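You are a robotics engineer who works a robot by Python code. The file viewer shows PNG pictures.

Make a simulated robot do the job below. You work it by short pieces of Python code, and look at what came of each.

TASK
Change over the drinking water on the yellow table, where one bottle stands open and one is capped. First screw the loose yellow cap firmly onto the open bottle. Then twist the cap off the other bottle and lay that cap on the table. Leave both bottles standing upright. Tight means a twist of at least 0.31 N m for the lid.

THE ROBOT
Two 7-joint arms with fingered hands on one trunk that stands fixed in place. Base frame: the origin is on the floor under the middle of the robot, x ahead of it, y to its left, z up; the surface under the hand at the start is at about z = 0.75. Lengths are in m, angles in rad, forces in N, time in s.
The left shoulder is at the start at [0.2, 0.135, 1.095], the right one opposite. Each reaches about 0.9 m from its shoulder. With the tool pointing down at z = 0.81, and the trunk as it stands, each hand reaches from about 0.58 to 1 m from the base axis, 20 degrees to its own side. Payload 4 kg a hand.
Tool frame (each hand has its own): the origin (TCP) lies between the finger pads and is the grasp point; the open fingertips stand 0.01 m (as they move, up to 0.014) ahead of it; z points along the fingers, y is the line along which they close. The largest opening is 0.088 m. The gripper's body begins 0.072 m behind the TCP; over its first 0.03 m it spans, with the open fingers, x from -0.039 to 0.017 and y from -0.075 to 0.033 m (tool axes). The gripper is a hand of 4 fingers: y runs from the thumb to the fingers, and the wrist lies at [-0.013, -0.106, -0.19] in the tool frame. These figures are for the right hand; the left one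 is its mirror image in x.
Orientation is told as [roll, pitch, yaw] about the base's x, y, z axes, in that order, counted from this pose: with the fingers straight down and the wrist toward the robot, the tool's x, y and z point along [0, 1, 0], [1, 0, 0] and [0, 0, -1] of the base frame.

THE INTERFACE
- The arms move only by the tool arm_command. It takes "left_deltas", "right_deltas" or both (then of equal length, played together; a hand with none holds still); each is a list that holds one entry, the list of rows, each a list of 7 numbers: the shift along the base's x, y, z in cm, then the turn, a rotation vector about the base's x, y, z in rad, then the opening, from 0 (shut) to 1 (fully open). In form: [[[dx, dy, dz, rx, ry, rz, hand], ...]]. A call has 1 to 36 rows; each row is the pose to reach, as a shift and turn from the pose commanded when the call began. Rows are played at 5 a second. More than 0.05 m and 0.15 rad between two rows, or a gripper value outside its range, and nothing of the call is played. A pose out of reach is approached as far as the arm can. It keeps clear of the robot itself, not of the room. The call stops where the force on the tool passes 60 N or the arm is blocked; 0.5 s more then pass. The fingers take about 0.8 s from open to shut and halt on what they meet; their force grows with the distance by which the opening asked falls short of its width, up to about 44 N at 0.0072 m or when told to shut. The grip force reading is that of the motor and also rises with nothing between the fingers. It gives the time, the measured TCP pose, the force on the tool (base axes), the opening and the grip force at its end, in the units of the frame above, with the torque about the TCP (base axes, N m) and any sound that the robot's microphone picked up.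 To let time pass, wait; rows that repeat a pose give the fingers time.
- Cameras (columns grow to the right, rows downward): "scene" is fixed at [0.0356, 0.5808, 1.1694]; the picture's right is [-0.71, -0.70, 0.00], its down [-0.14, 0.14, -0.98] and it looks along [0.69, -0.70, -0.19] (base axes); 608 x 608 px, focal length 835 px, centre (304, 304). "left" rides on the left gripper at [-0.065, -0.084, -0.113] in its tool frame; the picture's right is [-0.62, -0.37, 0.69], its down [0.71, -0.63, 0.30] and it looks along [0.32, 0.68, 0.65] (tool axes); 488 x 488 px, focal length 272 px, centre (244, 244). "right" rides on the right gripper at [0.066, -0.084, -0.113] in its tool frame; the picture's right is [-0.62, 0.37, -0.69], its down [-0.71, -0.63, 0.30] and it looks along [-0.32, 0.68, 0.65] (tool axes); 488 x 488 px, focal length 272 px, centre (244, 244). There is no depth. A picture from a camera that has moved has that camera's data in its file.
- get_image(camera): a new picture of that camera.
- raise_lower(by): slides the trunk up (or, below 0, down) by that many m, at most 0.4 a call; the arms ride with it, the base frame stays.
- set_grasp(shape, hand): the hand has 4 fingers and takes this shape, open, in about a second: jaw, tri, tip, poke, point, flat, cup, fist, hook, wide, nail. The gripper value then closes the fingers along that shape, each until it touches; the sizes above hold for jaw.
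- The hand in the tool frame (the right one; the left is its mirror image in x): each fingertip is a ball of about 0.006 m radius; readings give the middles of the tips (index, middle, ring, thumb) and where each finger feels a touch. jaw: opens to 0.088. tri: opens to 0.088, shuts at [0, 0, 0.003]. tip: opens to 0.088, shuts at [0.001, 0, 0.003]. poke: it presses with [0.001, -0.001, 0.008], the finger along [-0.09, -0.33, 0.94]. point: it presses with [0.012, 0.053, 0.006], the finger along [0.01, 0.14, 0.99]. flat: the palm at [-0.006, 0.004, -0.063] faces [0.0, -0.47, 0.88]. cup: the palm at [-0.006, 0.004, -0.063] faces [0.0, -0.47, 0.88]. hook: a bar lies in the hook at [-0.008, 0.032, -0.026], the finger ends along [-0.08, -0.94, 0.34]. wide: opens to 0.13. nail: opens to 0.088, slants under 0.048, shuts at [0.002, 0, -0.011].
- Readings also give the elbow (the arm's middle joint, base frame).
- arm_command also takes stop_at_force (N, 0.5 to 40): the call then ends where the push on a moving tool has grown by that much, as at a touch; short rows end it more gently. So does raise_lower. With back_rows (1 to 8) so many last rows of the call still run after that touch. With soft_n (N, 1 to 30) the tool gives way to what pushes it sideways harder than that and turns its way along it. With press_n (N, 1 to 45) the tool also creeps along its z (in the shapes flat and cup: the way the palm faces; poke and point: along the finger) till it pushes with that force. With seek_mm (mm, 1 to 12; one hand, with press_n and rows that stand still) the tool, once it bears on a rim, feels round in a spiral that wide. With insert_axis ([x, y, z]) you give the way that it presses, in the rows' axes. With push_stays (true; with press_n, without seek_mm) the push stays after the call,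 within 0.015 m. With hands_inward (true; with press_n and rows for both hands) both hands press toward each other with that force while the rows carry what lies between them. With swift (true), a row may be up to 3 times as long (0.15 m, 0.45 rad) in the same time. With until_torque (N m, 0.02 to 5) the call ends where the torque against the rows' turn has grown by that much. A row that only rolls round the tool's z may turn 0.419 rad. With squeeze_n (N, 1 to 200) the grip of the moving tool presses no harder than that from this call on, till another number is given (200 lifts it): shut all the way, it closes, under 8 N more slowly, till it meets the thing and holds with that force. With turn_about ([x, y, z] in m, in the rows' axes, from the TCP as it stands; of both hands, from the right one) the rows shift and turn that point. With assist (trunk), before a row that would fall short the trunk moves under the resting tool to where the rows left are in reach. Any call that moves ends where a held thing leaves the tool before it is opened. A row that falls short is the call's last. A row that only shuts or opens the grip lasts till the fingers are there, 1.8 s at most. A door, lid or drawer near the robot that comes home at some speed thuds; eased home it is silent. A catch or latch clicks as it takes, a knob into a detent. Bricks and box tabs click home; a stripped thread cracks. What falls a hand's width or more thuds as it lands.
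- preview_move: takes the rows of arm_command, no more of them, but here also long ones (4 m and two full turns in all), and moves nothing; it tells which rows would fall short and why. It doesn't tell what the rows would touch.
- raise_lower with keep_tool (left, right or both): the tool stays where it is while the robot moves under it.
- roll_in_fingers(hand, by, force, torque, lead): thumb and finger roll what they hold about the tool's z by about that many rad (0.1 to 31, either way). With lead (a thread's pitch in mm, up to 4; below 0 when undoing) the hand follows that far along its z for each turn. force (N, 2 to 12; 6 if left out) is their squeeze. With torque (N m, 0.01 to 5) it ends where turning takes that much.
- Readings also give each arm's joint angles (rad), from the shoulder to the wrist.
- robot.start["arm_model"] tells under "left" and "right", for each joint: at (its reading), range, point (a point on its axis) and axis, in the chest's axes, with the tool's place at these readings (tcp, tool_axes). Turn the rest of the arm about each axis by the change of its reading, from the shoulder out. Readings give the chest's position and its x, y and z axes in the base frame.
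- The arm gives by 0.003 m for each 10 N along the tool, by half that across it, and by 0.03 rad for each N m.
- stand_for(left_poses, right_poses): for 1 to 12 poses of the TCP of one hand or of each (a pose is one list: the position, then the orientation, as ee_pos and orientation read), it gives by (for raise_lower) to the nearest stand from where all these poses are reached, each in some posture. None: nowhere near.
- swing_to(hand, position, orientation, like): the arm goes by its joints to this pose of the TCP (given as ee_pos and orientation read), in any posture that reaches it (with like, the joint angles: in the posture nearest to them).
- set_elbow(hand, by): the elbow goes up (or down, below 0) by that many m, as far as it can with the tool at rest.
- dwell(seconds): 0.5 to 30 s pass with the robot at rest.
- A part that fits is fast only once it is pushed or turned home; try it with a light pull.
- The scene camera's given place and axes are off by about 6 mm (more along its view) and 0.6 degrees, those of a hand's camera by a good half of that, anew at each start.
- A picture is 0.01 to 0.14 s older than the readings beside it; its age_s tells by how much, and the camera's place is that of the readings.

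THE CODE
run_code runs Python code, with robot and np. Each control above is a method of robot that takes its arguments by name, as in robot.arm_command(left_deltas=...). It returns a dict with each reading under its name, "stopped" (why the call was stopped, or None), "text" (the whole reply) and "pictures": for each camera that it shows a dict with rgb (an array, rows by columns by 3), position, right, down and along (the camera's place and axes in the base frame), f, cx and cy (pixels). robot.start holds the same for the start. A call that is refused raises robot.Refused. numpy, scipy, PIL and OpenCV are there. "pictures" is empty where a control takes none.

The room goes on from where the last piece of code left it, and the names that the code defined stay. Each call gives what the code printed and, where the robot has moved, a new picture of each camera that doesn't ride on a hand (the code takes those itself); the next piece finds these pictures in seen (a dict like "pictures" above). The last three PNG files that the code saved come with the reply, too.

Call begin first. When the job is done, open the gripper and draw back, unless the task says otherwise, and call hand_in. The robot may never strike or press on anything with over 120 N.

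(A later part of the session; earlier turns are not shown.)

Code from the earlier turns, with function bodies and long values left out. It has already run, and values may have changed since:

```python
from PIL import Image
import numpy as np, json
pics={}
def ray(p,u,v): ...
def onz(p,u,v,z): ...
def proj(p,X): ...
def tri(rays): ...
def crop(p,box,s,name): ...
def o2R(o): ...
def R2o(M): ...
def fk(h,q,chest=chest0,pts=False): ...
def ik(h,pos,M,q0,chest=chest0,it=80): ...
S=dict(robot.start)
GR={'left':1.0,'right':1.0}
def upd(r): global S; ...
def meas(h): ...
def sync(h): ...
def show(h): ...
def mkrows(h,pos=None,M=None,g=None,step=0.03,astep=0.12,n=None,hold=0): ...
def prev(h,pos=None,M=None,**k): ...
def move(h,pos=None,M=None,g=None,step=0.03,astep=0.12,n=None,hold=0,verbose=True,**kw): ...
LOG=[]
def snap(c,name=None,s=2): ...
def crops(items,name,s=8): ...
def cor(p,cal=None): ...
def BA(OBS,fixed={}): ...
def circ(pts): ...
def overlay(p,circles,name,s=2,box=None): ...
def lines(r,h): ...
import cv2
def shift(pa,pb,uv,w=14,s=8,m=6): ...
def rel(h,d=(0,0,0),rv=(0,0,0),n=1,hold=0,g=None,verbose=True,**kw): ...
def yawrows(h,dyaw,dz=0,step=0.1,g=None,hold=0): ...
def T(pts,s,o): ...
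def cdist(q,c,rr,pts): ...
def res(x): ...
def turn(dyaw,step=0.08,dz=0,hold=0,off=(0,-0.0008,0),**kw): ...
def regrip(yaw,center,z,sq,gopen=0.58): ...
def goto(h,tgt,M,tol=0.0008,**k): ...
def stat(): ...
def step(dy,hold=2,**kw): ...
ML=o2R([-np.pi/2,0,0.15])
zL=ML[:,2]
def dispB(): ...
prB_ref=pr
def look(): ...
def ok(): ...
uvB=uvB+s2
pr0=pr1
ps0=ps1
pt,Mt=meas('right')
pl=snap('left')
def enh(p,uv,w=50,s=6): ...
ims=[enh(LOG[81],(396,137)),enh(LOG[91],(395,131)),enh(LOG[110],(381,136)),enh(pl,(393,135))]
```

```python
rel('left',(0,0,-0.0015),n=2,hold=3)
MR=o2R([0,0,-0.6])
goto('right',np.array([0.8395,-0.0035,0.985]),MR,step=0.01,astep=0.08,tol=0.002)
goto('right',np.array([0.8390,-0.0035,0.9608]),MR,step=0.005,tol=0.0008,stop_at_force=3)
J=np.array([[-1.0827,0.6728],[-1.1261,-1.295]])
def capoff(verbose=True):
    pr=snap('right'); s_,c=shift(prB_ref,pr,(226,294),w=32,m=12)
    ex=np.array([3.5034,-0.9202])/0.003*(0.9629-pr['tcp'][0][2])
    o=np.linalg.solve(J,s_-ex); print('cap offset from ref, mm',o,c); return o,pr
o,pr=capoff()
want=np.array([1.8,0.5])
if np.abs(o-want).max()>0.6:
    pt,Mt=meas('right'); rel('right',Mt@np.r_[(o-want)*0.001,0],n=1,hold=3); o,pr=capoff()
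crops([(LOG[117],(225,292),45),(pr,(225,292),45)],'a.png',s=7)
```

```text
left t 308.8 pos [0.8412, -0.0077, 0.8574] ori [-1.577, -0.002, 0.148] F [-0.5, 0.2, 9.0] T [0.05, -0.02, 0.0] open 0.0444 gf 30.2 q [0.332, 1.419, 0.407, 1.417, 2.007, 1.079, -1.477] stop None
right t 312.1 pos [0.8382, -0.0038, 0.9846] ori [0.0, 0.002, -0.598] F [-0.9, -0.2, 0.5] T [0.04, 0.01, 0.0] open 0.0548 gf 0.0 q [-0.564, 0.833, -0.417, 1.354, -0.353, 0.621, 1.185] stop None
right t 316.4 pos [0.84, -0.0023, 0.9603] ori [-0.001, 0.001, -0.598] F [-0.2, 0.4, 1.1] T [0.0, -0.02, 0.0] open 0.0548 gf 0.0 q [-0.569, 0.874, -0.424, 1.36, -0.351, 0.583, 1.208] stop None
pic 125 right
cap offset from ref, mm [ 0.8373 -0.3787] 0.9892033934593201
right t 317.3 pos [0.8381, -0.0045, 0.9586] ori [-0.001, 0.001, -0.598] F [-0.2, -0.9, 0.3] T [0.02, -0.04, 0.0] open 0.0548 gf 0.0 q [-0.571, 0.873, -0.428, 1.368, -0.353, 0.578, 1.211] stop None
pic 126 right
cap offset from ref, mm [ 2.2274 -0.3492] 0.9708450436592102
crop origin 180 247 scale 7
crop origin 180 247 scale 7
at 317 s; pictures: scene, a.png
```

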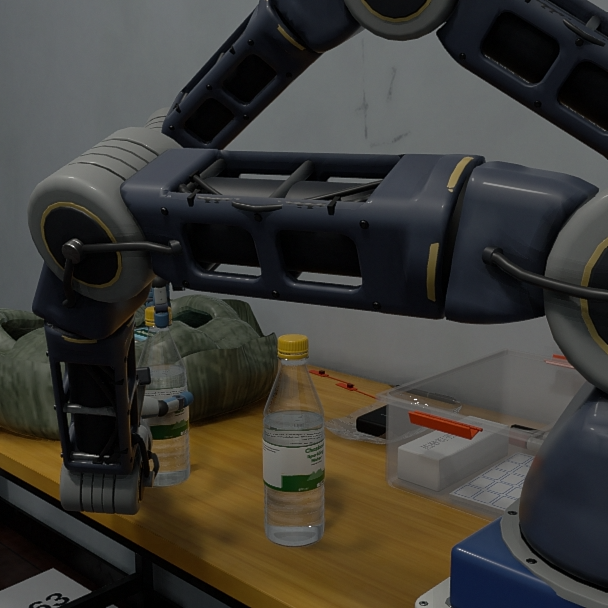

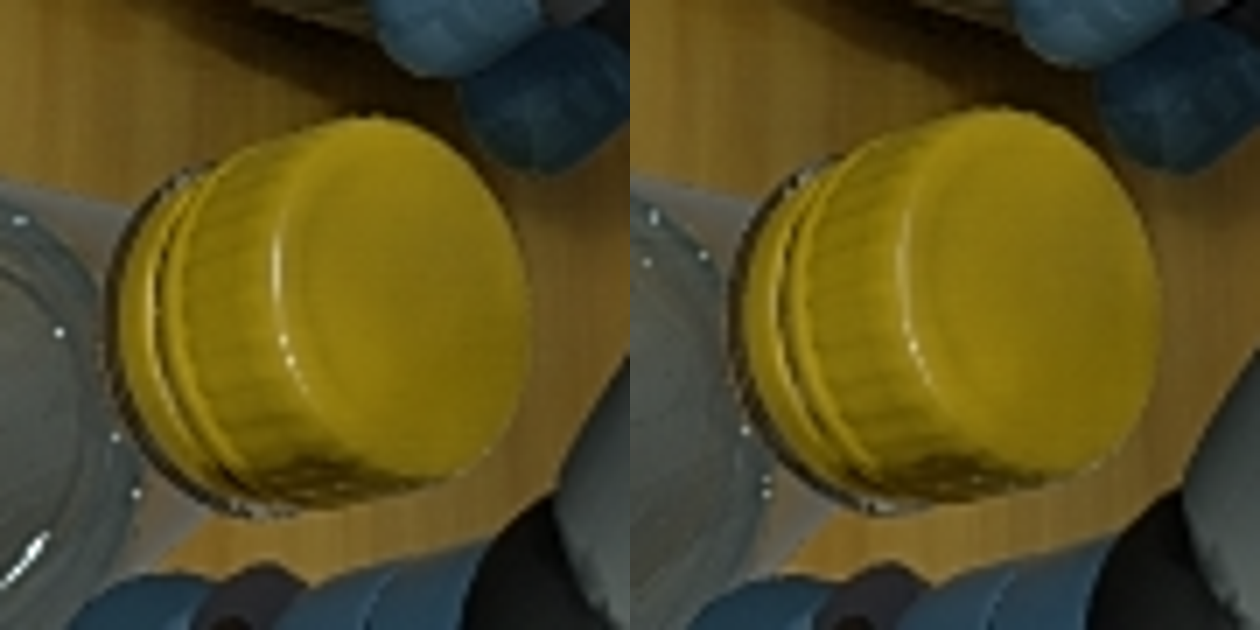

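```python
rel('right',(0,0,0.0005),hold=1,verbose=False)
rel('right',g=0.0,hold=6,squeeze_n=14,verbose=False); stat()
rel('right',g=0.0,hold=3,squeeze_n=24,verbose=False); stat()
def tw(dy,sq,dx=0.0,n=1,dz=0.0):
    pt,Mt=meas('right'); d=Mt[:,0]*dx*[1,1,0]+[0,0,dz]
    rows=[list(map(float,np.r_[d*100*k/n,0,0,dy*k/n,0.0])) for k in range(1,n+1)]
    upd(robot.arm_command(right_deltas=[rows],squeeze_n=float(sq))); sync('right'); stat()
    return -(S['right_torque'][2]-S['left_torque'][2])/2
def ok():
    F=np.array(S['right_contact_force']); return np.linalg.norm(F[:2])<8 and S['right_opening']>0.013 and not S['stopped'] and -0.004<S['right_fingertips'][3][0]<0.0075
tq=tw(0.26,24,n=5)
plan=[(0.07,31,0.0004),(0.07,36,0.0008),(0.07,39,0.001),(0.07,40,0.0008),(0.07,40,0.0005),(0.07,40,0.0),(0.07,40,0.0),(0.07,40,0.0)]
peak=tq
for dy,sq,dx in plan:
    if not ok(): break
    if peak>0.45 and tq<peak-0.08: sq=max(16,tq/0.0145); dx=-0.0005
    tq=tw(dy,sq,dx,n=2); peak=max(peak,tq)
    if peak>0.4 and tq<0.3: break
print('peak',peak,'now',tq)
if ok() and tq<0.35: rel('right',g=0.0,hold=1,squeeze_n=max(16,tq/0.0145),verbose=False); stat()
pr,pl,ps=look()
```

```text
yaw -0.598 pos [0.8387, -0.0049, 0.9607] F [-0.4, -1.3, 0.5] Tz 0.02 | LTz -0.03 LF [-0.7, 0.2, 9.1] op 0.0233 gf 10.0 tips [[0.0072, 0.0175, 0.0029], [-0.0066, 0.015, 0.0044], [-0.0004, -0.0206, 0.0017]] None []
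yaw -0.597 pos [0.8386, -0.0048, 0.9606] F [-0.2, -0.5, 0.3] Tz 0.0 | LTz 0.0 LF [-0.4, -0.6, 8.4] op 0.0211 gf 17.5 tips [[0.0072, 0.0175, 0.0029], [-0.0079, 0.0148, 0.0031], [0.0004, -0.02, 0.0013]] None []
yaw -0.344 pos [0.8381, -0.0048, 0.96] F [0.6, -1.9, -0.4] Tz -0.11 | LTz 0.18 LF [-0.5, 1.3, 8.3] op 0.0195 gf 24.2 tips [[0.0071, 0.0182, 0.0033], [-0.0082, 0.0132, 0.0034], [0.0043, -0.0189, 0.0023]] None []
yaw -0.270 pos [0.8385, -0.0022, 0.9612] F [0.7, -1.6, -0.1] Tz -0.3 | LTz 0.29 LF [0.1, 1.4, 8.6] op 0.0184 gf 24.7 tips [[0.0051, 0.0181, 0.0039], [-0.0096, 0.0117, 0.0032], [0.0041, -0.0184, 0.0017]] None []
yaw -0.212 pos [0.8427, -0.005, 0.96] F [5.9, -2.7, -0.9] Tz 0.01 | LTz 0.07 LF [-6.8, 1.9, 5.0] op 0.0017 gf 36.2 tips [[0.0077, 0.0025, 0.0012], [-0.0082, -0.0073, -0.0041], [0.0008, 0.0182, -0.0122]] stopped in row 2 (right hand): the held thing left the tool; the commanded pose is now the measured one []
peak 0.295 now 0.030000000000000002
pic 127 right
pic 128 left
pic 129 scene
crop origin 338 75 scale 6
crop origin 133 282 scale 7
crop origin 170 245 scale 7
at 325 s; pictures: scene, a.png, b.png
```

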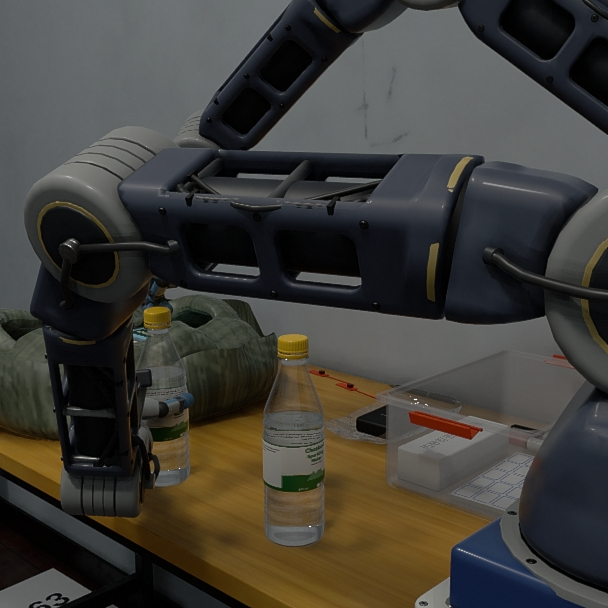

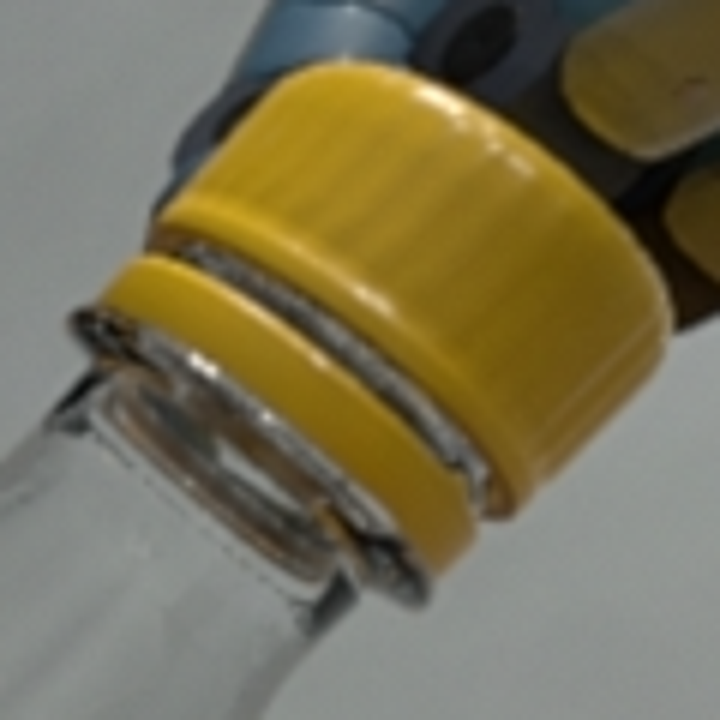

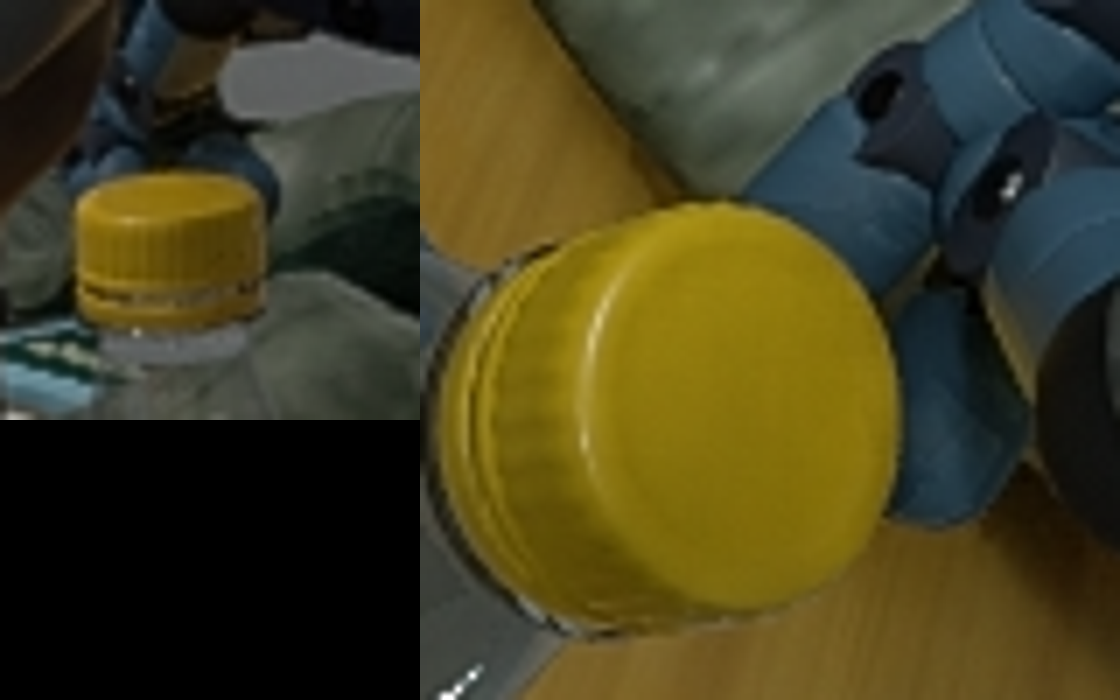

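```python
F=np.array(S['right_contact_force']); dv=F*[1,1,0]; dv/=np.linalg.norm(dv)
rel('right',dv*0.014+[0,0,0.001],n=5,hold=1,squeeze_n=8)
rel('right',dv*0.004+[0,0,0.05],n=6)
rel('right',g=0.62,hold=3)
rel('left',g=0.0,hold=3,squeeze_n=10,verbose=False)
rel('left',g=0.0,hold=3,squeeze_n=2,verbose=False)
rel('left',g=0.74,hold=3,verbose=False)
rel('left',g=0.92,hold=3)
p=cor(pics['right'])
print('table right edge',onz(p,605/2,370/2,0.75),onz(p,400/2,805/2,0.75),onz(p,500/2,592/2,0.75))
print('bag near',onz(p,440/2,495/2,0.75),onz(p,300/2,360/2,0.76),onz(p,262/2,270/2,0.77))
for yaw in [-0.4,-0.2,0,0.2,0.4,0.6]:
    q,e=ik('right',np.array([0.84,-0.004,0.96]),o2R([np.pi/2,0,yaw]),[0.3,1.2,0.3,1.4,2.0,1.0,-1.5])
    Pj=fk('right',q,pts=True)[2]
    print(yaw,robot.stand_for(right_poses=[[0.84,-0.004,0.96,np.pi/2,0,yaw]])['text'],q,round(e,4),Pj[3],Pj[5])
pl=snap('left','a.png')
```

```text
right t 326.9 pos [0.8534, -0.0089, 0.9595] ori [0.002, -0.009, -0.211] F [-1.1, 0.1, 0.4] T [0.0, 0.0, 0.0] open 0.0001 gf 8.1 q [-0.37, 0.813, -0.204, 1.424, -0.417, 0.353, 0.836] stop None
right t 328.6 pos [0.8573, -0.0119, 1.011] ori [0.002, -0.009, -0.211] F [0.2, 0.2, -0.9] T [-0.04, 0.02, -0.02] open 0.0001 gf 8.7 q [-0.33, 0.744, -0.15, 1.37, -0.393, 0.466, 0.763] stop None
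right t 330.3 pos [0.8573, -0.0119, 1.0107] ori [0.002, -0.009, -0.211] F [-0.4, 0.6, 0.4] T [-0.01, 0.01, -0.01] open 0.0537 gf 0.0 q [-0.33, 0.744, -0.15, 1.37, -0.393, 0.466, 0.763] stop None
left t 335.4 pos [0.838, -0.0042, 0.8577] ori [-1.575, -0.01, 0.152] F [0.1, -1.3, -0.4] T [0.01, 0.01, 0.01] open 0.0801 gf 0.0 q [0.339, 1.419, 0.408, 1.429, 2.011, 1.087, -1.491] stop None
table right edge [ 1.6114 -0.5137  0.75  ] [ 0.6735 -0.5092  0.75  ] [ 0.9651 -0.51    0.75  ]
bag near [ 1.0041 -0.3529  0.75  ] [ 0.9754 -0.1096  0.76  ] [ 1.0161 -0.01    0.77  ]
-0.4 by: 0.0 [ 0.351   1.1264  0.4562  1.7667  2.4461  1.0906 -1.7072] 0.0001 [ 0.5257 -0.2358  1.2185] [ 0.6686 -0.1377  0.9475]
-0.2 by: 0.0 [ 0.3514  1.1461  0.397   1.6369  2.1348  1.0574 -1.4581] 0.0001 [ 0.5276 -0.2388  1.2109] [ 0.6986 -0.1691  0.9475]
0 by: -0.1 [ 0.3366  1.1898  0.3483  1.4654  1.8393  1.0939 -1.2013] 0.0002 [ 0.5333 -0.2372  1.1952] [ 0.734  -0.1939  0.9475]
0.2 by: -0.1 [ 0.3039  1.2608  0.3039  1.2451  1.592   1.1996 -0.9596] 0.0 [ 0.5423 -0.2297  1.1698] [ 0.7739 -0.2111  0.9474]
0.4 by: -0.1 [ 0.255   1.3682  0.2636  0.9565  1.4104  1.3629 -0.7358] 0.0001 [ 0.5522 -0.2158  1.131 ] [ 0.8163 -0.2201  0.9474]
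0.6 by: None [ 0.1809  1.588   0.2449  0.4374  1.2906  1.5897 -0.4404] 0.0002 [ 0.5567 -0.1902  1.0514] [ 0.8596 -0.2204  0.9474]
pic 130 left
at 335 s; pictures: scene, a.png
```

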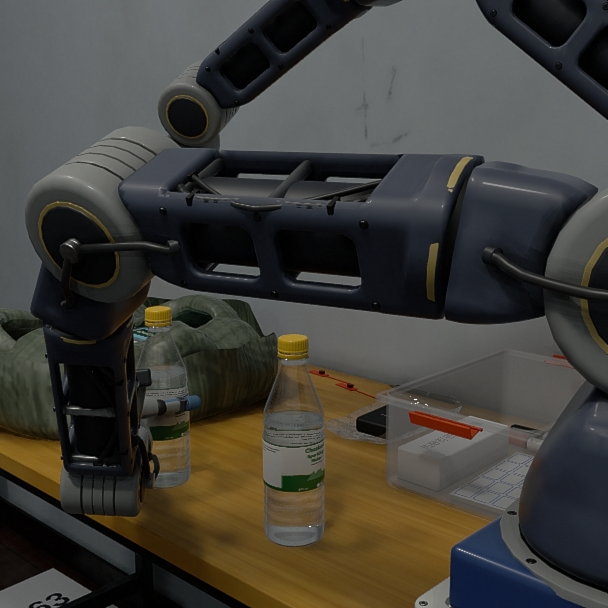

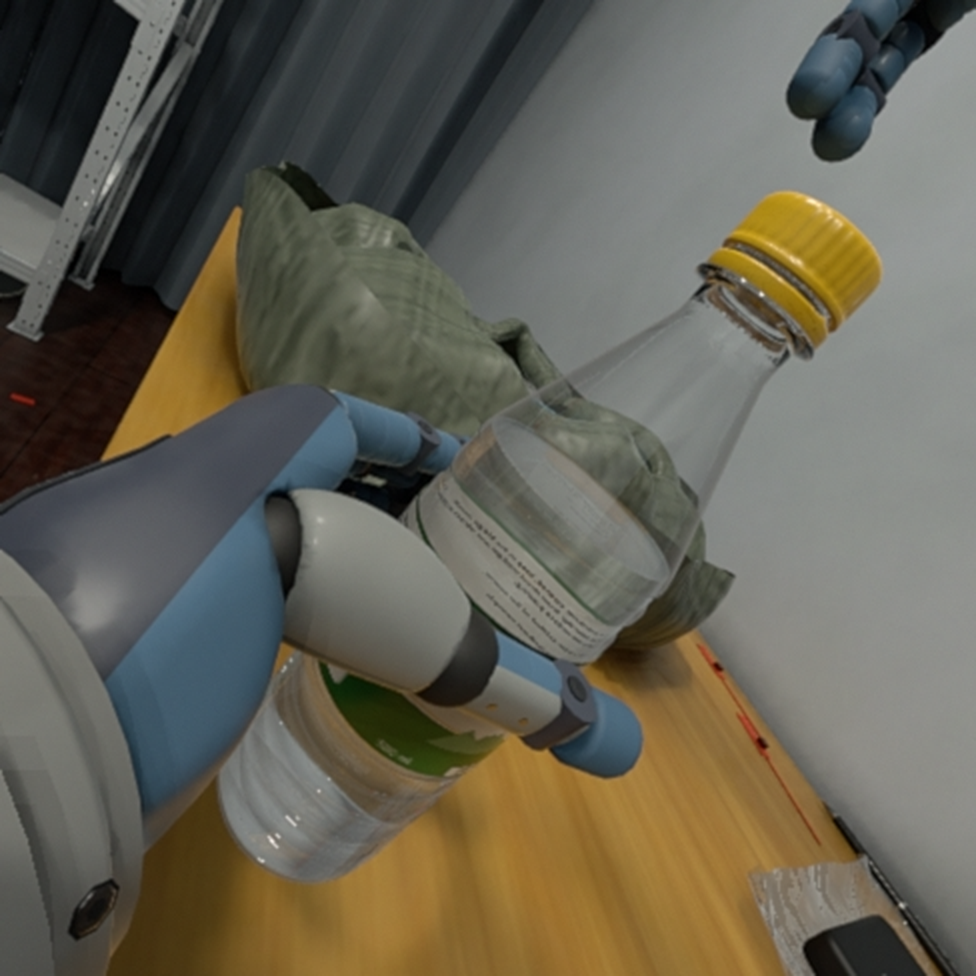

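```python
MR=o2R([0,0,-0.6]); sync('right')
move('right',np.r_[0.837,-0.003,0.995],MR,astep=0.08,step=0.01,hold=3)
pr1=snap('right'); ps1=snap('scene')
s1,c1=shift(ps0,ps1,(160,315),w=14); s2,c2=shift(pr0,pr1,uvB-[5,0],w=28,m=14); print(s1,c1,s2,c2)
uvB=uvB+s2; pr0=pr1; ps0=ps1
XB=onz(cor(pr0),*uvB,0.9668); print(XB)
sync('right'); move('right',[0.83,-0.04,1.06],MR,step=0.02)
upd(robot.set_grasp(shape='tip',hand='right')); GR['right']=1.0; print(S['right_fingertips'])
MS=o2R([np.pi/2,0,-0.3])
sync('right'); prev('right',[0.83,-0.04,1.06],MS,astep=0.1)
```

```text
right t 337.1 pos [0.837, -0.0014, 0.9958] ori [0.002, -0.002, -0.6] F [0.4, -0.2, -0.1] T [0.01, -0.01, 0.03] open 0.0537 gf 0.1 q [-0.562, 0.81, -0.403, 1.353, -0.372, 0.644, 1.194] stop None
pic 131 right
pic 132 scene
[-1.5    0.875] 0.9972391128540039 [-1.625  4.875] 0.9831653833389282
[ 0.8376 -0.0004  0.9668]
right t 338.5 pos [0.8294, -0.0415, 1.0608] ori [-0.008, 0.001, -0.6] F [0.5, -0.2, -0.1] T [-0.01, -0.02, 0.01] open 0.0537 gf 0.0 q [-0.497, 0.681, -0.384, 1.37, -0.361, 0.716, 1.072] stop None
[[0.0011, 0.0465, 0.0029], [-0.0069, -0.0034, -0.0381], [-0.0214, -0.0068, -0.0453], [-0.0007, -0.0498, 0.0005]]
every row is in reach
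right fingertips at the last pose, as now bent (base frame): [[0.876, -0.051, 1.06], [0.816, -0.076, 1.052], [0.811, -0.082, 1.038], [0.783, -0.024, 1.059]]
at 340 s; pictures: scene
```

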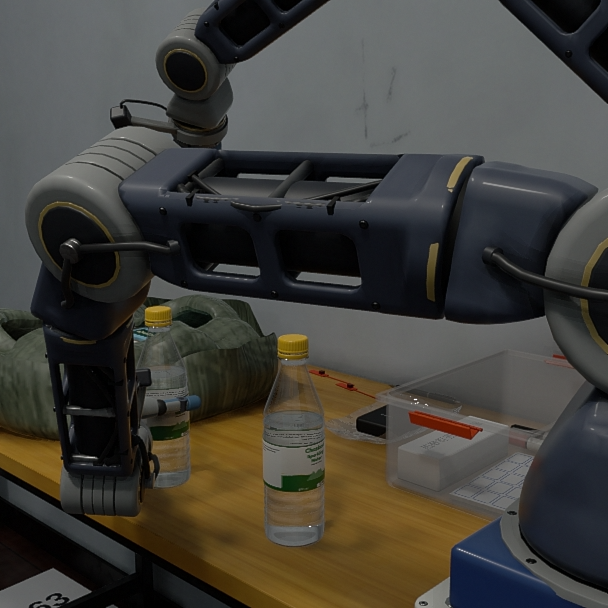

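```python
move('right',[0.83,-0.04,1.06],MS,astep=0.1,g=0.66,hold=1)
print(S['right_elbow'],S['right_fingertips'])
CB=XB[:2].copy(); gB=np.r_[CB,0.860]
goto('left',gB+0.0005*zL,ML,step=0.004,stop_at_force=2.5,tol=0.0012)
rel('left',g=0.83,hold=2,verbose=False)
r=rel('left',g=0.0,squeeze_n=4,hold=6); print(S['left_fingertips'],S['left_touch'])
r=rel('left',g=0.0,squeeze_n=14,hold=4,verbose=False)
r=rel('left',(0,0,-0.002),n=2,hold=2,verbose=False)
r=rel('left',g=0.0,squeeze_n=34,hold=6,verbose=False)
r=rel('left',(0,0,-0.002),n=2,hold=4)
sync('right')
move('right',np.r_[CB,1.01],MS,step=0.015,hold=2)
rows=[[0,0,-2.5,0,0,0,0.66],[0,0,-5,0,0,0,0.66]]+[[0,0,-5,0,0,0.1*k,0.66] for k in range(1,9)]
print(robot.preview_move(right_deltas=[rows])['text'])
pr=snap('right','a.png'); pl=snap('left','b.png'); ps=snap('scene'); print(shift(ps0,ps,(158,316),w=14))
```

```text
right t 346.0 pos [0.8295, -0.0393, 1.0595] ori [1.576, 0.005, -0.301] F [-1.3, 0.3, -0.2] T [0.02, 0.0, 0.0] open 0.0595 gf 0.1 q [0.942, 1.499, 1.379, 1.824, -0.651, -0.321, 0.703] stop None
[0.4378, -0.4043, 1.1141] [[-0.0003, 0.0348, 0.0042], [-0.0068, -0.0034, -0.0396], [-0.0214, -0.0068, -0.0453], [-0.0003, -0.035, 0.0014]]
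left t 347.0 pos [0.8372, -0.0017, 0.8598] ori [-1.567, -0.004, 0.152] F [0.9, -0.3, 0.1] T [-0.01, 0.04, -0.02] open 0.0801 gf 0.1 q [0.346, 1.405, 0.403, 1.442, 2.007, 1.08, -1.485] stop None
left t 352.0 pos [0.8373, -0.0021, 0.8597] ori [-1.567, -0.004, 0.152] F [0.6, -0.2, 0.8] T [0.02, -0.03, -0.01] open 0.0574 gf 3.6 q [0.344, 1.407, 0.405, 1.44, 2.009, 1.08, -1.485] stop None
[[-0.0043, 0.034, 0.0027], [0.0092, 0.0338, 0.0026], [0.0231, 0.0355, 0.0005], [0.0001, -0.0362, 0.0025]] [[-0.0058, 0.0304, 0.0003], [0.0089, 0.0299, 0.002], [0.0232, 0.0301, -0.0001], [0.0002, -0.0333, -0.0028]]
left t 357.1 pos [0.8388, -0.0025, 0.8585] ori [-1.572, -0.009, 0.149] F [-0.7, -1.9, 7.1] T [-0.01, -0.07, 0.0] open 0.0436 gf 34.0 q [0.344, 1.414, 0.403, 1.429, 2.005, 1.086, -1.485] stop None
right t 358.6 pos [0.8403, -0.0005, 1.0084] ori [1.57, -0.002, -0.301] F [0.1, 0.5, 0.5] T [0.01, 0.01, -0.01] open 0.0595 gf 0.0 q [0.834, 1.576, 1.318, 1.768, -0.698, -0.403, 0.679] stop None
every row is in reach
right fingertips at the last pose, as now bent (base frame): [[0.868, 0.02, 0.96], [0.855, -0.037, 0.953], [0.856, -0.044, 0.939], [0.806, -0.016, 0.96]]
pic 133 right
pic 134 left
pic 135 scene
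(array([-2.25,  0.  ]), 0.9779860377311707)
at 359 s; pictures: scene, a.png, b.png
```

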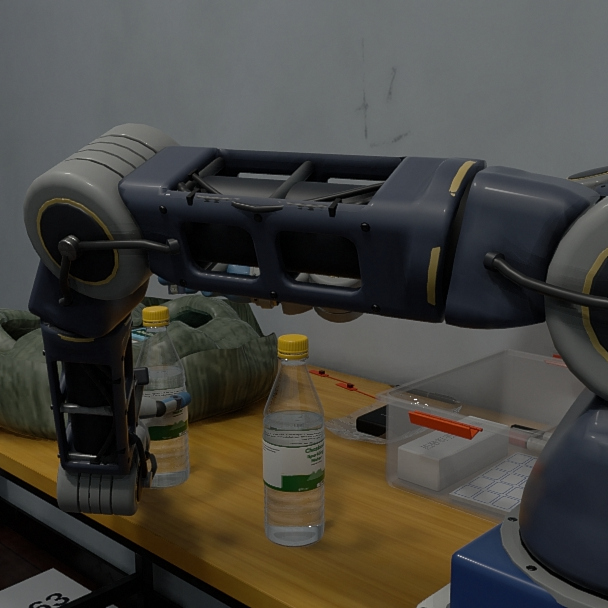

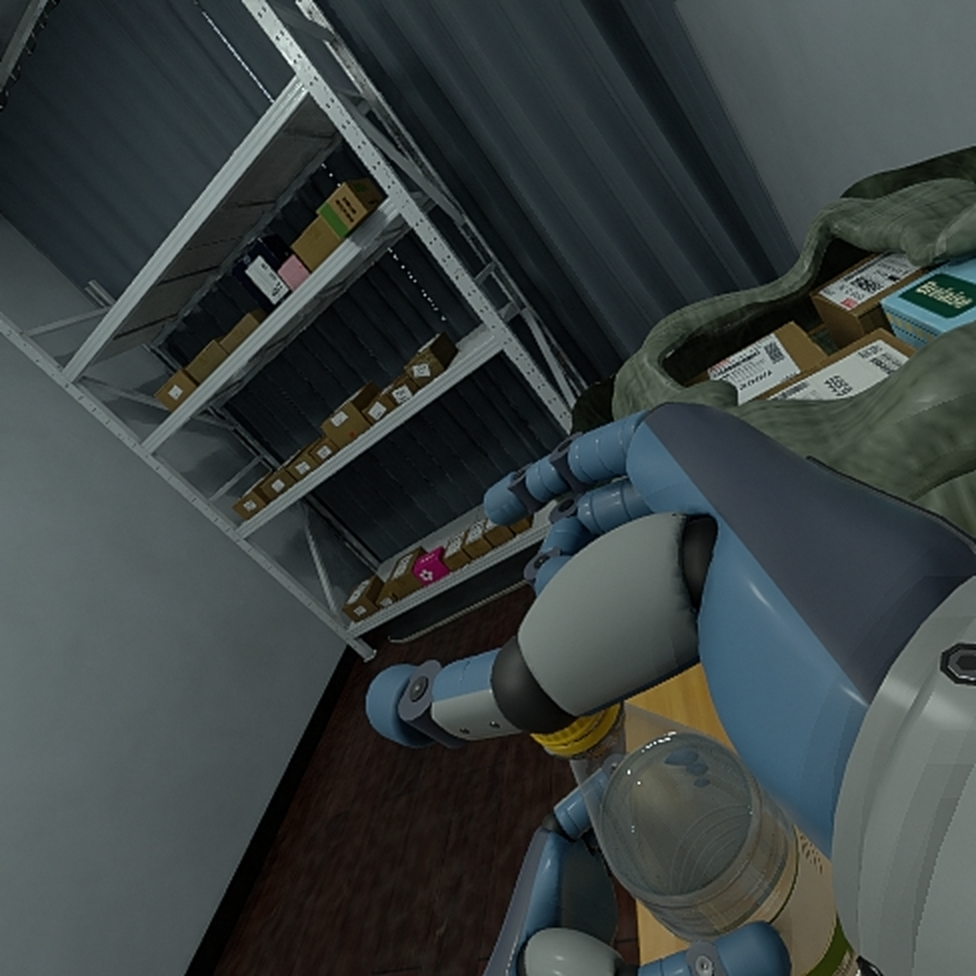

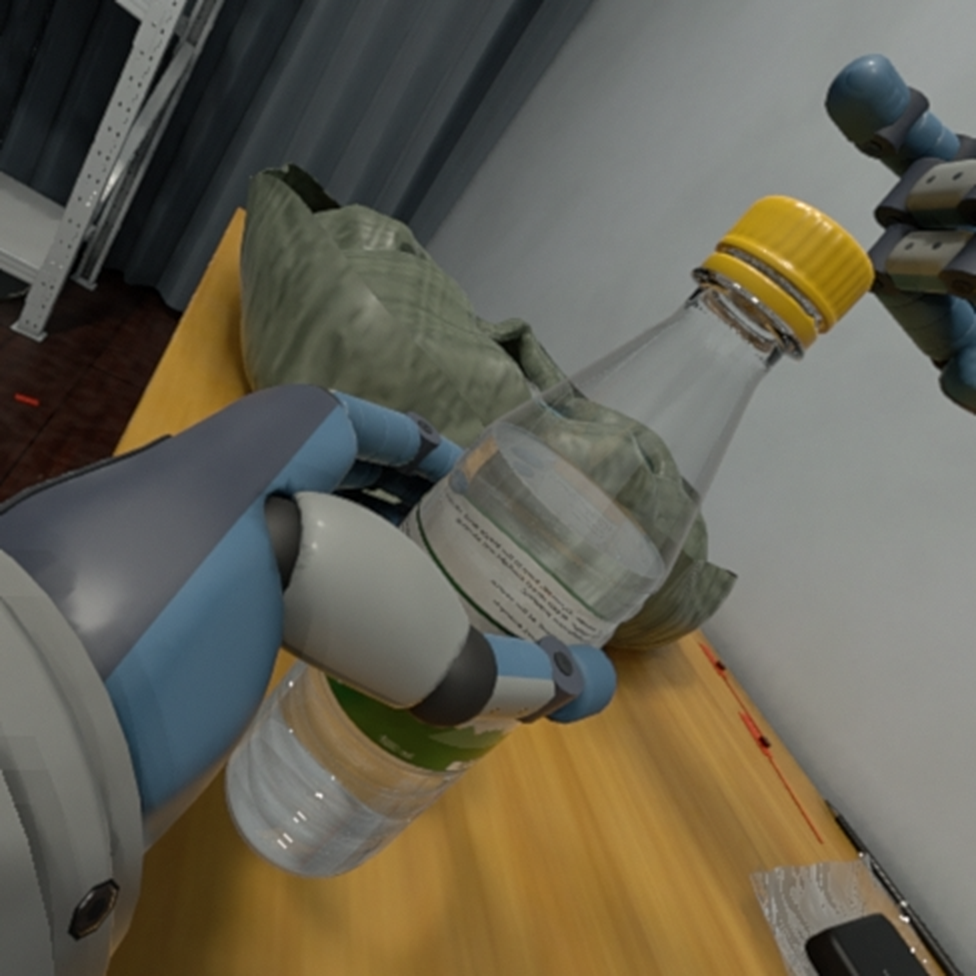

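```python
print(S['right_elbow'])
r=upd(robot.set_elbow(hand='right',by=0.14)); sync('right'); show('right'); print(S['right_elbow']); lines(r,'zzz')
Pj=fk('right',S['right_joint angles'],pts=True)[2]; print(Pj[3:])
print(robot.preview_move(right_deltas=[rows])['text'])
```

```text
[0.4703, -0.3766, 1.0776]
right t 360.0 pos [0.8397, -0.0002, 1.0086] ori [1.57, -0.002, -0.301] F [-0.1, 0.0, 0.8] T [-0.01, 0.0, 0.03] open 0.0595 gf 0.1 q [0.572, 1.129, 0.766, 1.768, -0.871, -0.829, 1.386] stop None
[0.4983, -0.2949, 1.2179]
[]
[[ 0.4986 -0.2953  1.2235]
 [ 0.5791 -0.2585  1.1604]
 [ 0.682  -0.149   1.0034]
 [ 0.7388 -0.1082  1.0037]]
every row is in reach
right fingertips at the last pose, as now bent (base frame): [[0.868, 0.02, 0.96], [0.855, -0.037, 0.953], [0.856, -0.044, 0.939], [0.806, -0.016, 0.96]]
at 360 s; pictures: scene
```

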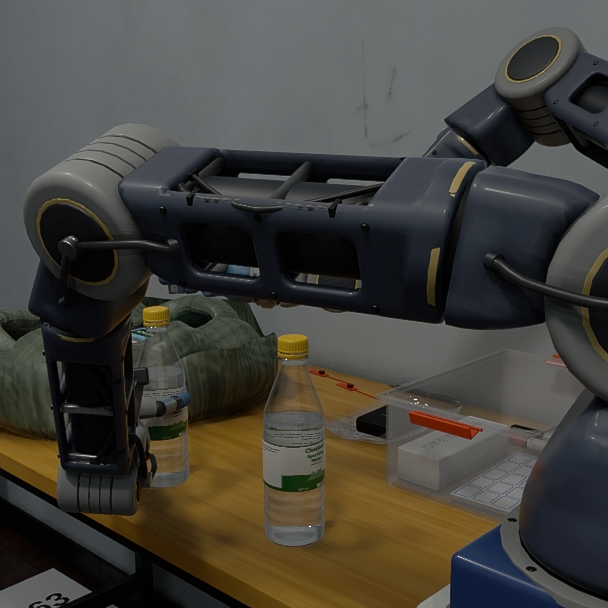

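```python
CBn=np.array([0.8395,0.0012])
tg=np.r_[CBn,0.9600]-0.002*MS[:,2]
goto('right',tg+[0,0,0.02],MS,step=0.006,stop_at_force=2.5,tol=0.002)
if not S['stopped']: goto('right',tg,MS,step=0.004,stop_at_force=2.5,tol=0.001)
print(S['right_elbow'],S['right_fingertips'])
pr=snap('right'); pl=snap('left'); ps=snap('scene')
pt,Mt=meas('right')
overlay(pr,[(np.r_[CBn,0.9665],0.0150),(np.r_[CBn,0.9535],0.0157)],'a.png',s=6,box=(160,210,310,380))
crops([(pl,(398,135),89)],'b.png',s=5)
crops([(ps,(160,315),40)],'c.png',s=8)
```

```text
right t 362.6 pos [0.8392, -0.0006, 0.9799] ori [1.57, -0.002, -0.301] F [0.4, -0.5, -0.9] T [-0.02, -0.02, -0.01] open 0.0595 gf 0.0 q [0.562, 1.196, 0.745, 1.745, -0.895, -0.855, 1.361] stop None
right t 365.2 pos [0.8394, -0.0004, 0.9599] ori [1.574, 0.007, -0.298] F [0.5, 0.1, -1.1] T [0.02, 0.03, -0.02] open 0.0595 gf 0.2 q [0.553, 1.243, 0.731, 1.719, -0.923, -0.866, 1.363] stop None
[0.5088, -0.2953, 1.1795] [[-0.0003, 0.0348, 0.0042], [-0.0068, -0.0034, -0.0396], [-0.0214, -0.0068, -0.0453], [-0.0003, -0.035, 0.0014]]
pic 136 right
pic 137 left
pic 138 scene
crop origin 309 46 scale 5
crop origin 120 275 scale 8
at 365 s; pictures: scene, a.png, b.png, c.png
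```

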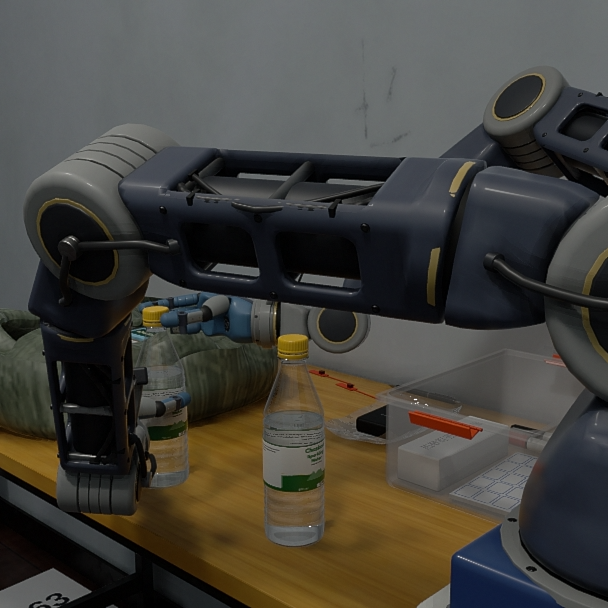

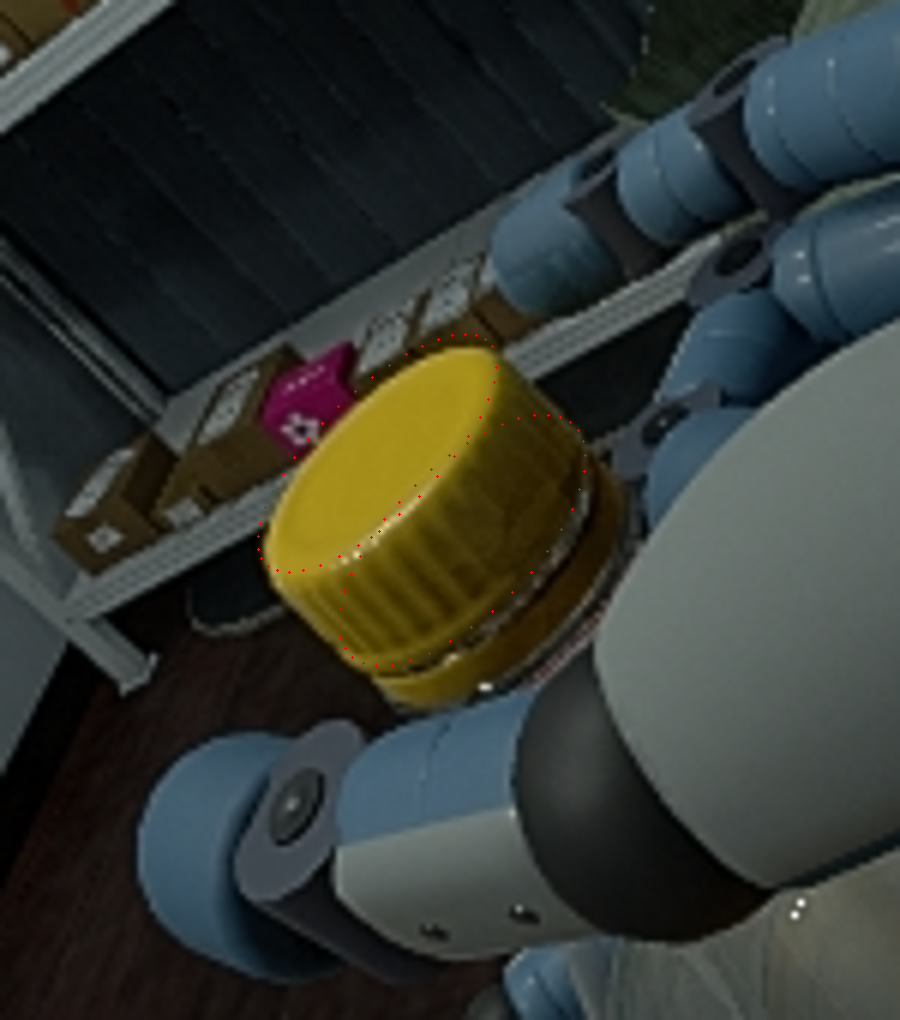

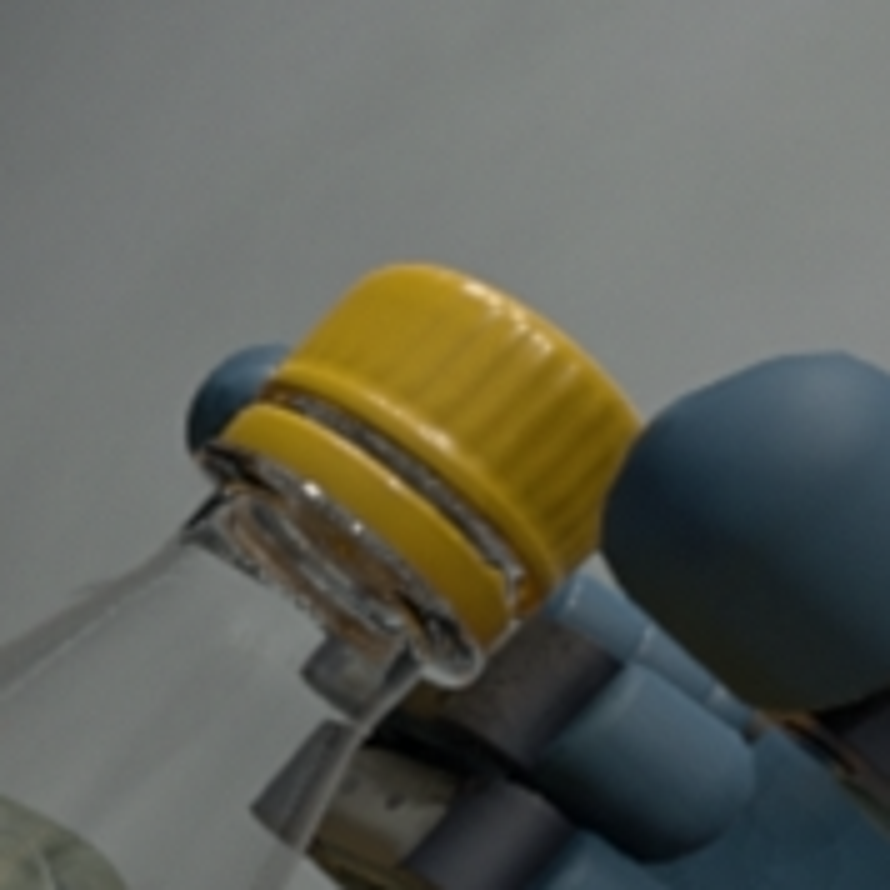

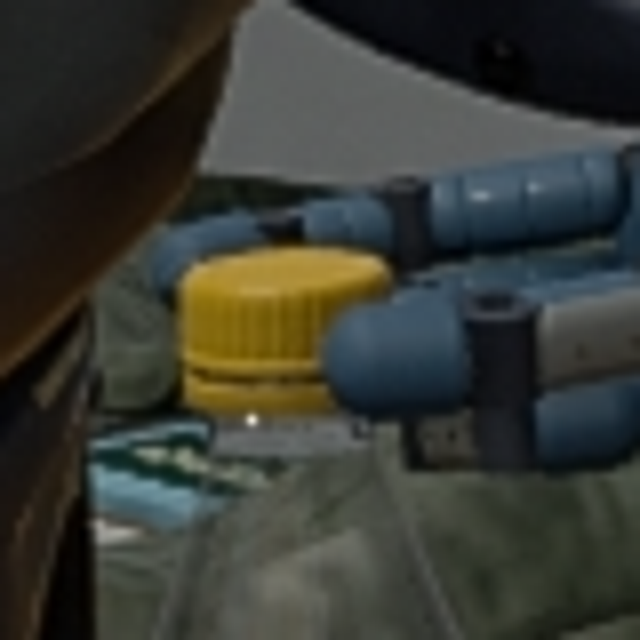

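```python
def stat():
    print('yaw %.3f pos'%S['right_orientation'][2],S['right_ee_pos'],'F',S['right_contact_force'],'T',S['right_torque'],'| LTz',S['left_torque'][2],'LF',S['left_contact_force'],'op',S['right_opening'],'gf',S['right_grasp_force'],'tips',np.array(S['right_fingertips'])[[0,3]].round(4).tolist(),'touch',S.get('right_touch'),S['stopped'],[l for l in S['text'].split('\n') if 'sound' in l.lower() or 'heard' in l.lower()])
rel('right',g=0.0,hold=6,squeeze_n=10,verbose=False); stat()
rel('right',g=0.0,hold=5,squeeze_n=24,verbose=False); stat()
def look2():
    pr=snap('right'); pl=snap('left'); ps=snap('scene')
    crops([(pl,(398,135),75),(pr,(230,295),75)],'a.png',s=4)
    crops([(ps,(160,315),40)],'b.png',s=8)
    return pr,pl,ps
pr,pl,ps=look2()
```

```text
yaw -0.298 pos [0.8395, -0.0005, 0.9598] F [1.3, -0.8, -0.4] T [0.01, 0.0, -0.02] | LTz 0.03 LF [-3.3, -2.1, 5.6] op 0.0255 gf 10.4 tips [[-0.0004, 0.0172, 0.0033], [-0.0003, -0.0213, 0.0023]] touch [[-0.0002, 0.014, 0.0037], None, None, [-0.0009, -0.0163, 0.0023]] None []
yaw -0.298 pos [0.8395, -0.0004, 0.96] F [-0.5, 0.3, -0.6] T [0.02, -0.03, -0.06] | LTz 0.05 LF [0.0, -1.4, 5.6] op 0.021 gf 23.9 tips [[-0.0004, 0.0172, 0.0033], [0.0002, -0.0196, 0.0025]] touch [[-0.0005, 0.0132, 0.0028], None, None, [0.0, -0.0169, 0.0028]] None []
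pic 139 right
pic 140 left
pic 141 scene
crop origin 323 60 scale 4
crop origin 155 220 scale 4
crop origin 120 275 scale 8
at 370 s; pictures: scene, a.png, b.png
```

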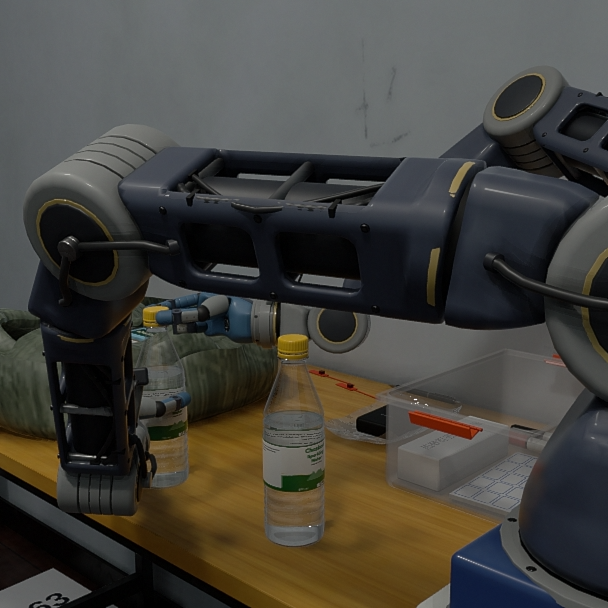

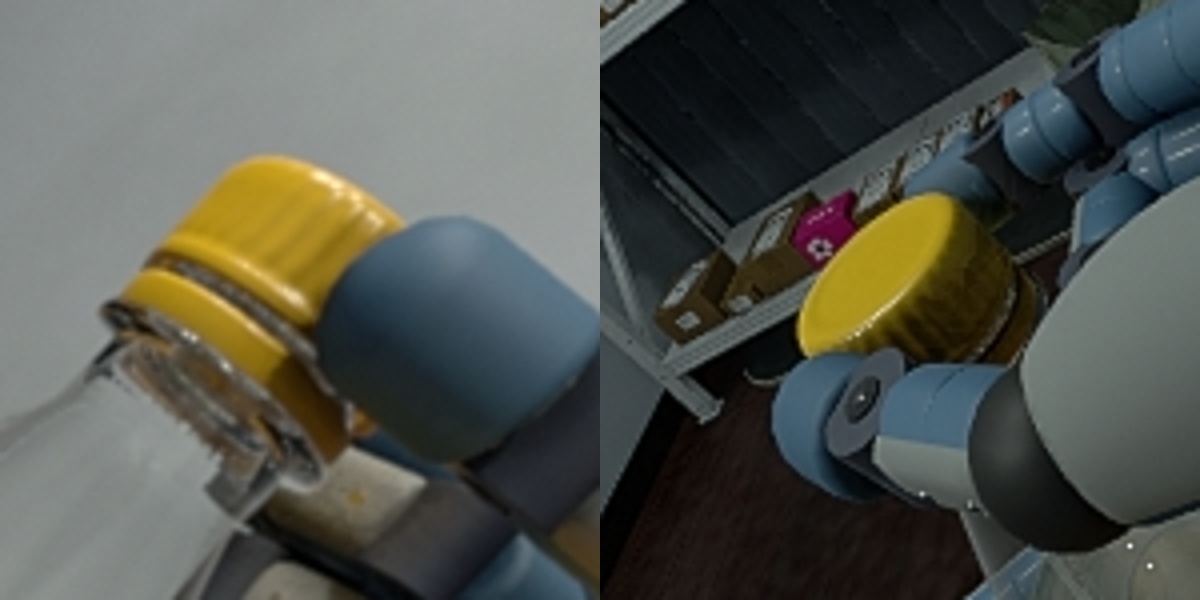

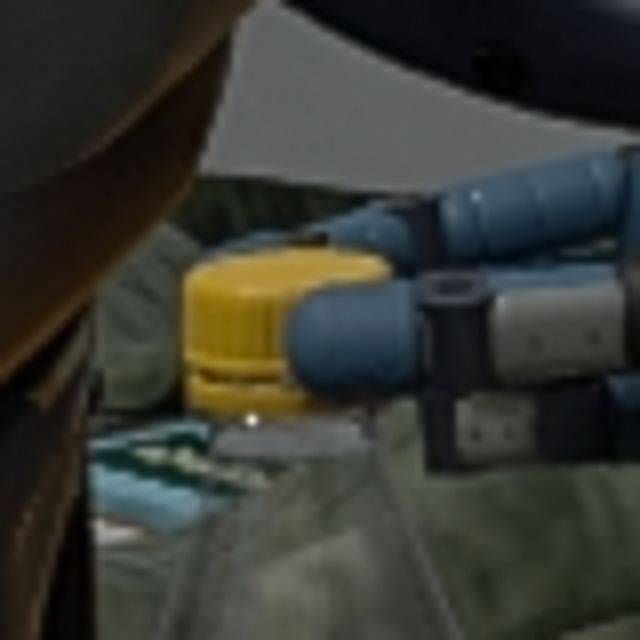

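```python
def tws(dy,sq,n=1):
    pt,Mt=meas('right'); ta=list(map(float,Mt@np.array([0,-0.0015,0.003])))
    rows=[[0,0,0,0,0,float(dy*k/n),0.0] for k in range(1,n+1)]
    upd(robot.arm_command(right_deltas=[rows],squeeze_n=float(sq),turn_about=ta)); sync('right'); stat()
    return -(S['right_torque'][2]-S['left_torque'][2])/2
def ok():
    F=np.array(S['right_contact_force']); t=np.array(S['right_fingertips'])[[0,3]]
    return np.linalg.norm(F)<9 and S['right_opening']>0.012 and not S['stopped'] and np.abs(t[:,0]).max()<0.005
rel('right',g=0.0,hold=3,squeeze_n=34,verbose=False); stat()
peak=0
for i in range(8):
    if not ok(): break
    tq=tws(0.06,44 if (peak<0.4 or tq>0.4) else 32,n=2); peak=max(peak,tq); print('   tq %.2f'%tq)
    if tq>0.85 or (peak>0.4 and tq<0.3): break
pr,pl,ps=look2()
```

```text
yaw -0.298 pos [0.8394, -0.0002, 0.9598] F [0.1, 0.4, 0.1] T [0.01, -0.02, -0.07] | LTz 0.07 LF [-0.2, -1.9, 6.3] op 0.0199 gf 33.9 tips [[-0.0004, 0.0172, 0.0033], [-0.0002, -0.0191, 0.0017]] touch [[-0.0001, 0.0144, 0.0019], None, None, [-0.0003, -0.0159, 0.0023]] None []
yaw -0.239 pos [0.8383, 0.0012, 0.9604] F [-2.6, 3.4, 1.1] T [-0.01, -0.04, -0.2] | LTz 0.16 LF [3.1, -4.6, 5.3] op 0.0255 gf 43.7 tips [[-0.0009, 0.022, 0.0017], [0.0002, -0.0157, 0.0007]] touch [[-0.0018, 0.0182, 0.0018], None, None, [-0.0001, -0.0117, 0.0009]] None []
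   tq 0.18
yaw -0.180 pos [0.8391, 0.0022, 0.9603] F [-3.6, 2.9, 0.1] T [-0.02, -0.03, -0.14] | LTz 0.06 LF [6.5, -4.9, 5.5] op 0.0251 gf 43.8 tips [[-0.0009, 0.022, 0.0017], [0.0, -0.0141, 0.0011]] touch [[-0.0009, 0.0187, 0.0012], None, None, [0.0005, -0.0115, 0.0013]] None []
   tq 0.10
yaw -0.119 pos [0.8392, 0.0023, 0.96] F [-3.7, 3.1, 1.6] T [-0.01, -0.01, -0.21] | LTz 0.2 LF [5.4, -6.2, 5.1] op 0.0251 gf 43.7 tips [[-0.0014, 0.021, 0.0006], [0.0002, -0.0136, 0.0007]] touch [[-0.001, 0.0187, 0.0013], None, None, [0.0, -0.0107, 0.0001]] None []
   tq 0.21
yaw -0.068 pos [0.8394, 0.0026, 0.96] F [-4.8, 3.1, 1.0] T [0.03, -0.03, -0.32] | LTz 0.23 LF [4.9, -6.0, 4.1] op 0.025 gf 43.8 tips [[-0.0014, 0.021, 0.0006], [0.0002, -0.0136, 0.0007]] touch [[0.0002, 0.0186, 0.0008], None, None, [0.0016, -0.0124, -0.0002]] None []
   tq 0.28
yaw -0.008 pos [0.8392, 0.0025, 0.96] F [-3.1, 4.5, 0.5] T [-0.01, -0.01, -0.38] | LTz 0.35 LF [4.1, -5.9, 5.3] op 0.0248 gf 43.3 tips [[0.0004, 0.0195, 0.0001], [0.0002, -0.0136, 0.0007]] touch [[-0.0001, 0.0181, 0.0012], None, None, [0.0003, -0.0122, -0.0018]] None []
   tq 0.36
yaw 0.061 pos [0.8383, 0.003, 0.9592] F [-4.7, 4.7, 0.6] T [-0.01, 0.0, -0.15] | LTz 0.12 LF [5.8, -6.5, 5.6] op 0.0251 gf 44.3 tips [[0.0, 0.0188, 0.0011], [0.0003, -0.0107, 0.0008]] touch [[0.0006, 0.0168, 0.0002], [-0.0062, 0.0117, -0.023], None, [0.0008, -0.01, -0.0038]] None []
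   tq 0.14
yaw 0.118 pos [0.8382, 0.0035, 0.959] F [-5.2, 4.3, 1.0] T [0.0, 0.02, -0.29] | LTz 0.25 LF [6.9, -7.8, 5.5] op 0.0251 gf 44.4 tips [[0.0, 0.0188, 0.0011], [0.0003, -0.0107, 0.0008]] touch [[0.0001, 0.017, -0.0004], [-0.0055, 0.0107, -0.0221], None, [0.0005, -0.0101, -0.0037]] None []
   tq 0.27
yaw 0.178 pos [0.8385, 0.0031, 0.959] F [-5.8, 4.4, 0.4] T [0.02, 0.01, -0.31] | LTz 0.27 LF [5.3, -6.3, 6.3] op 0.0249 gf 43.5 tips [[0.0, 0.0188, 0.0011], [0.0003, -0.0107, 0.0008]] touch [[0.0001, 0.0174, -0.0014], [-0.0062, 0.0107, -0.0235], None, [0.0013, -0.0101, -0.0043]] None []
   tq 0.29
pic 142 right
pic 143 left
pic 144 scene
crop origin 323 60 scale 4
crop origin 155 220 scale 4
crop origin 120 275 scale 8
at 376 s; pictures: scene, a.png, b.png
```

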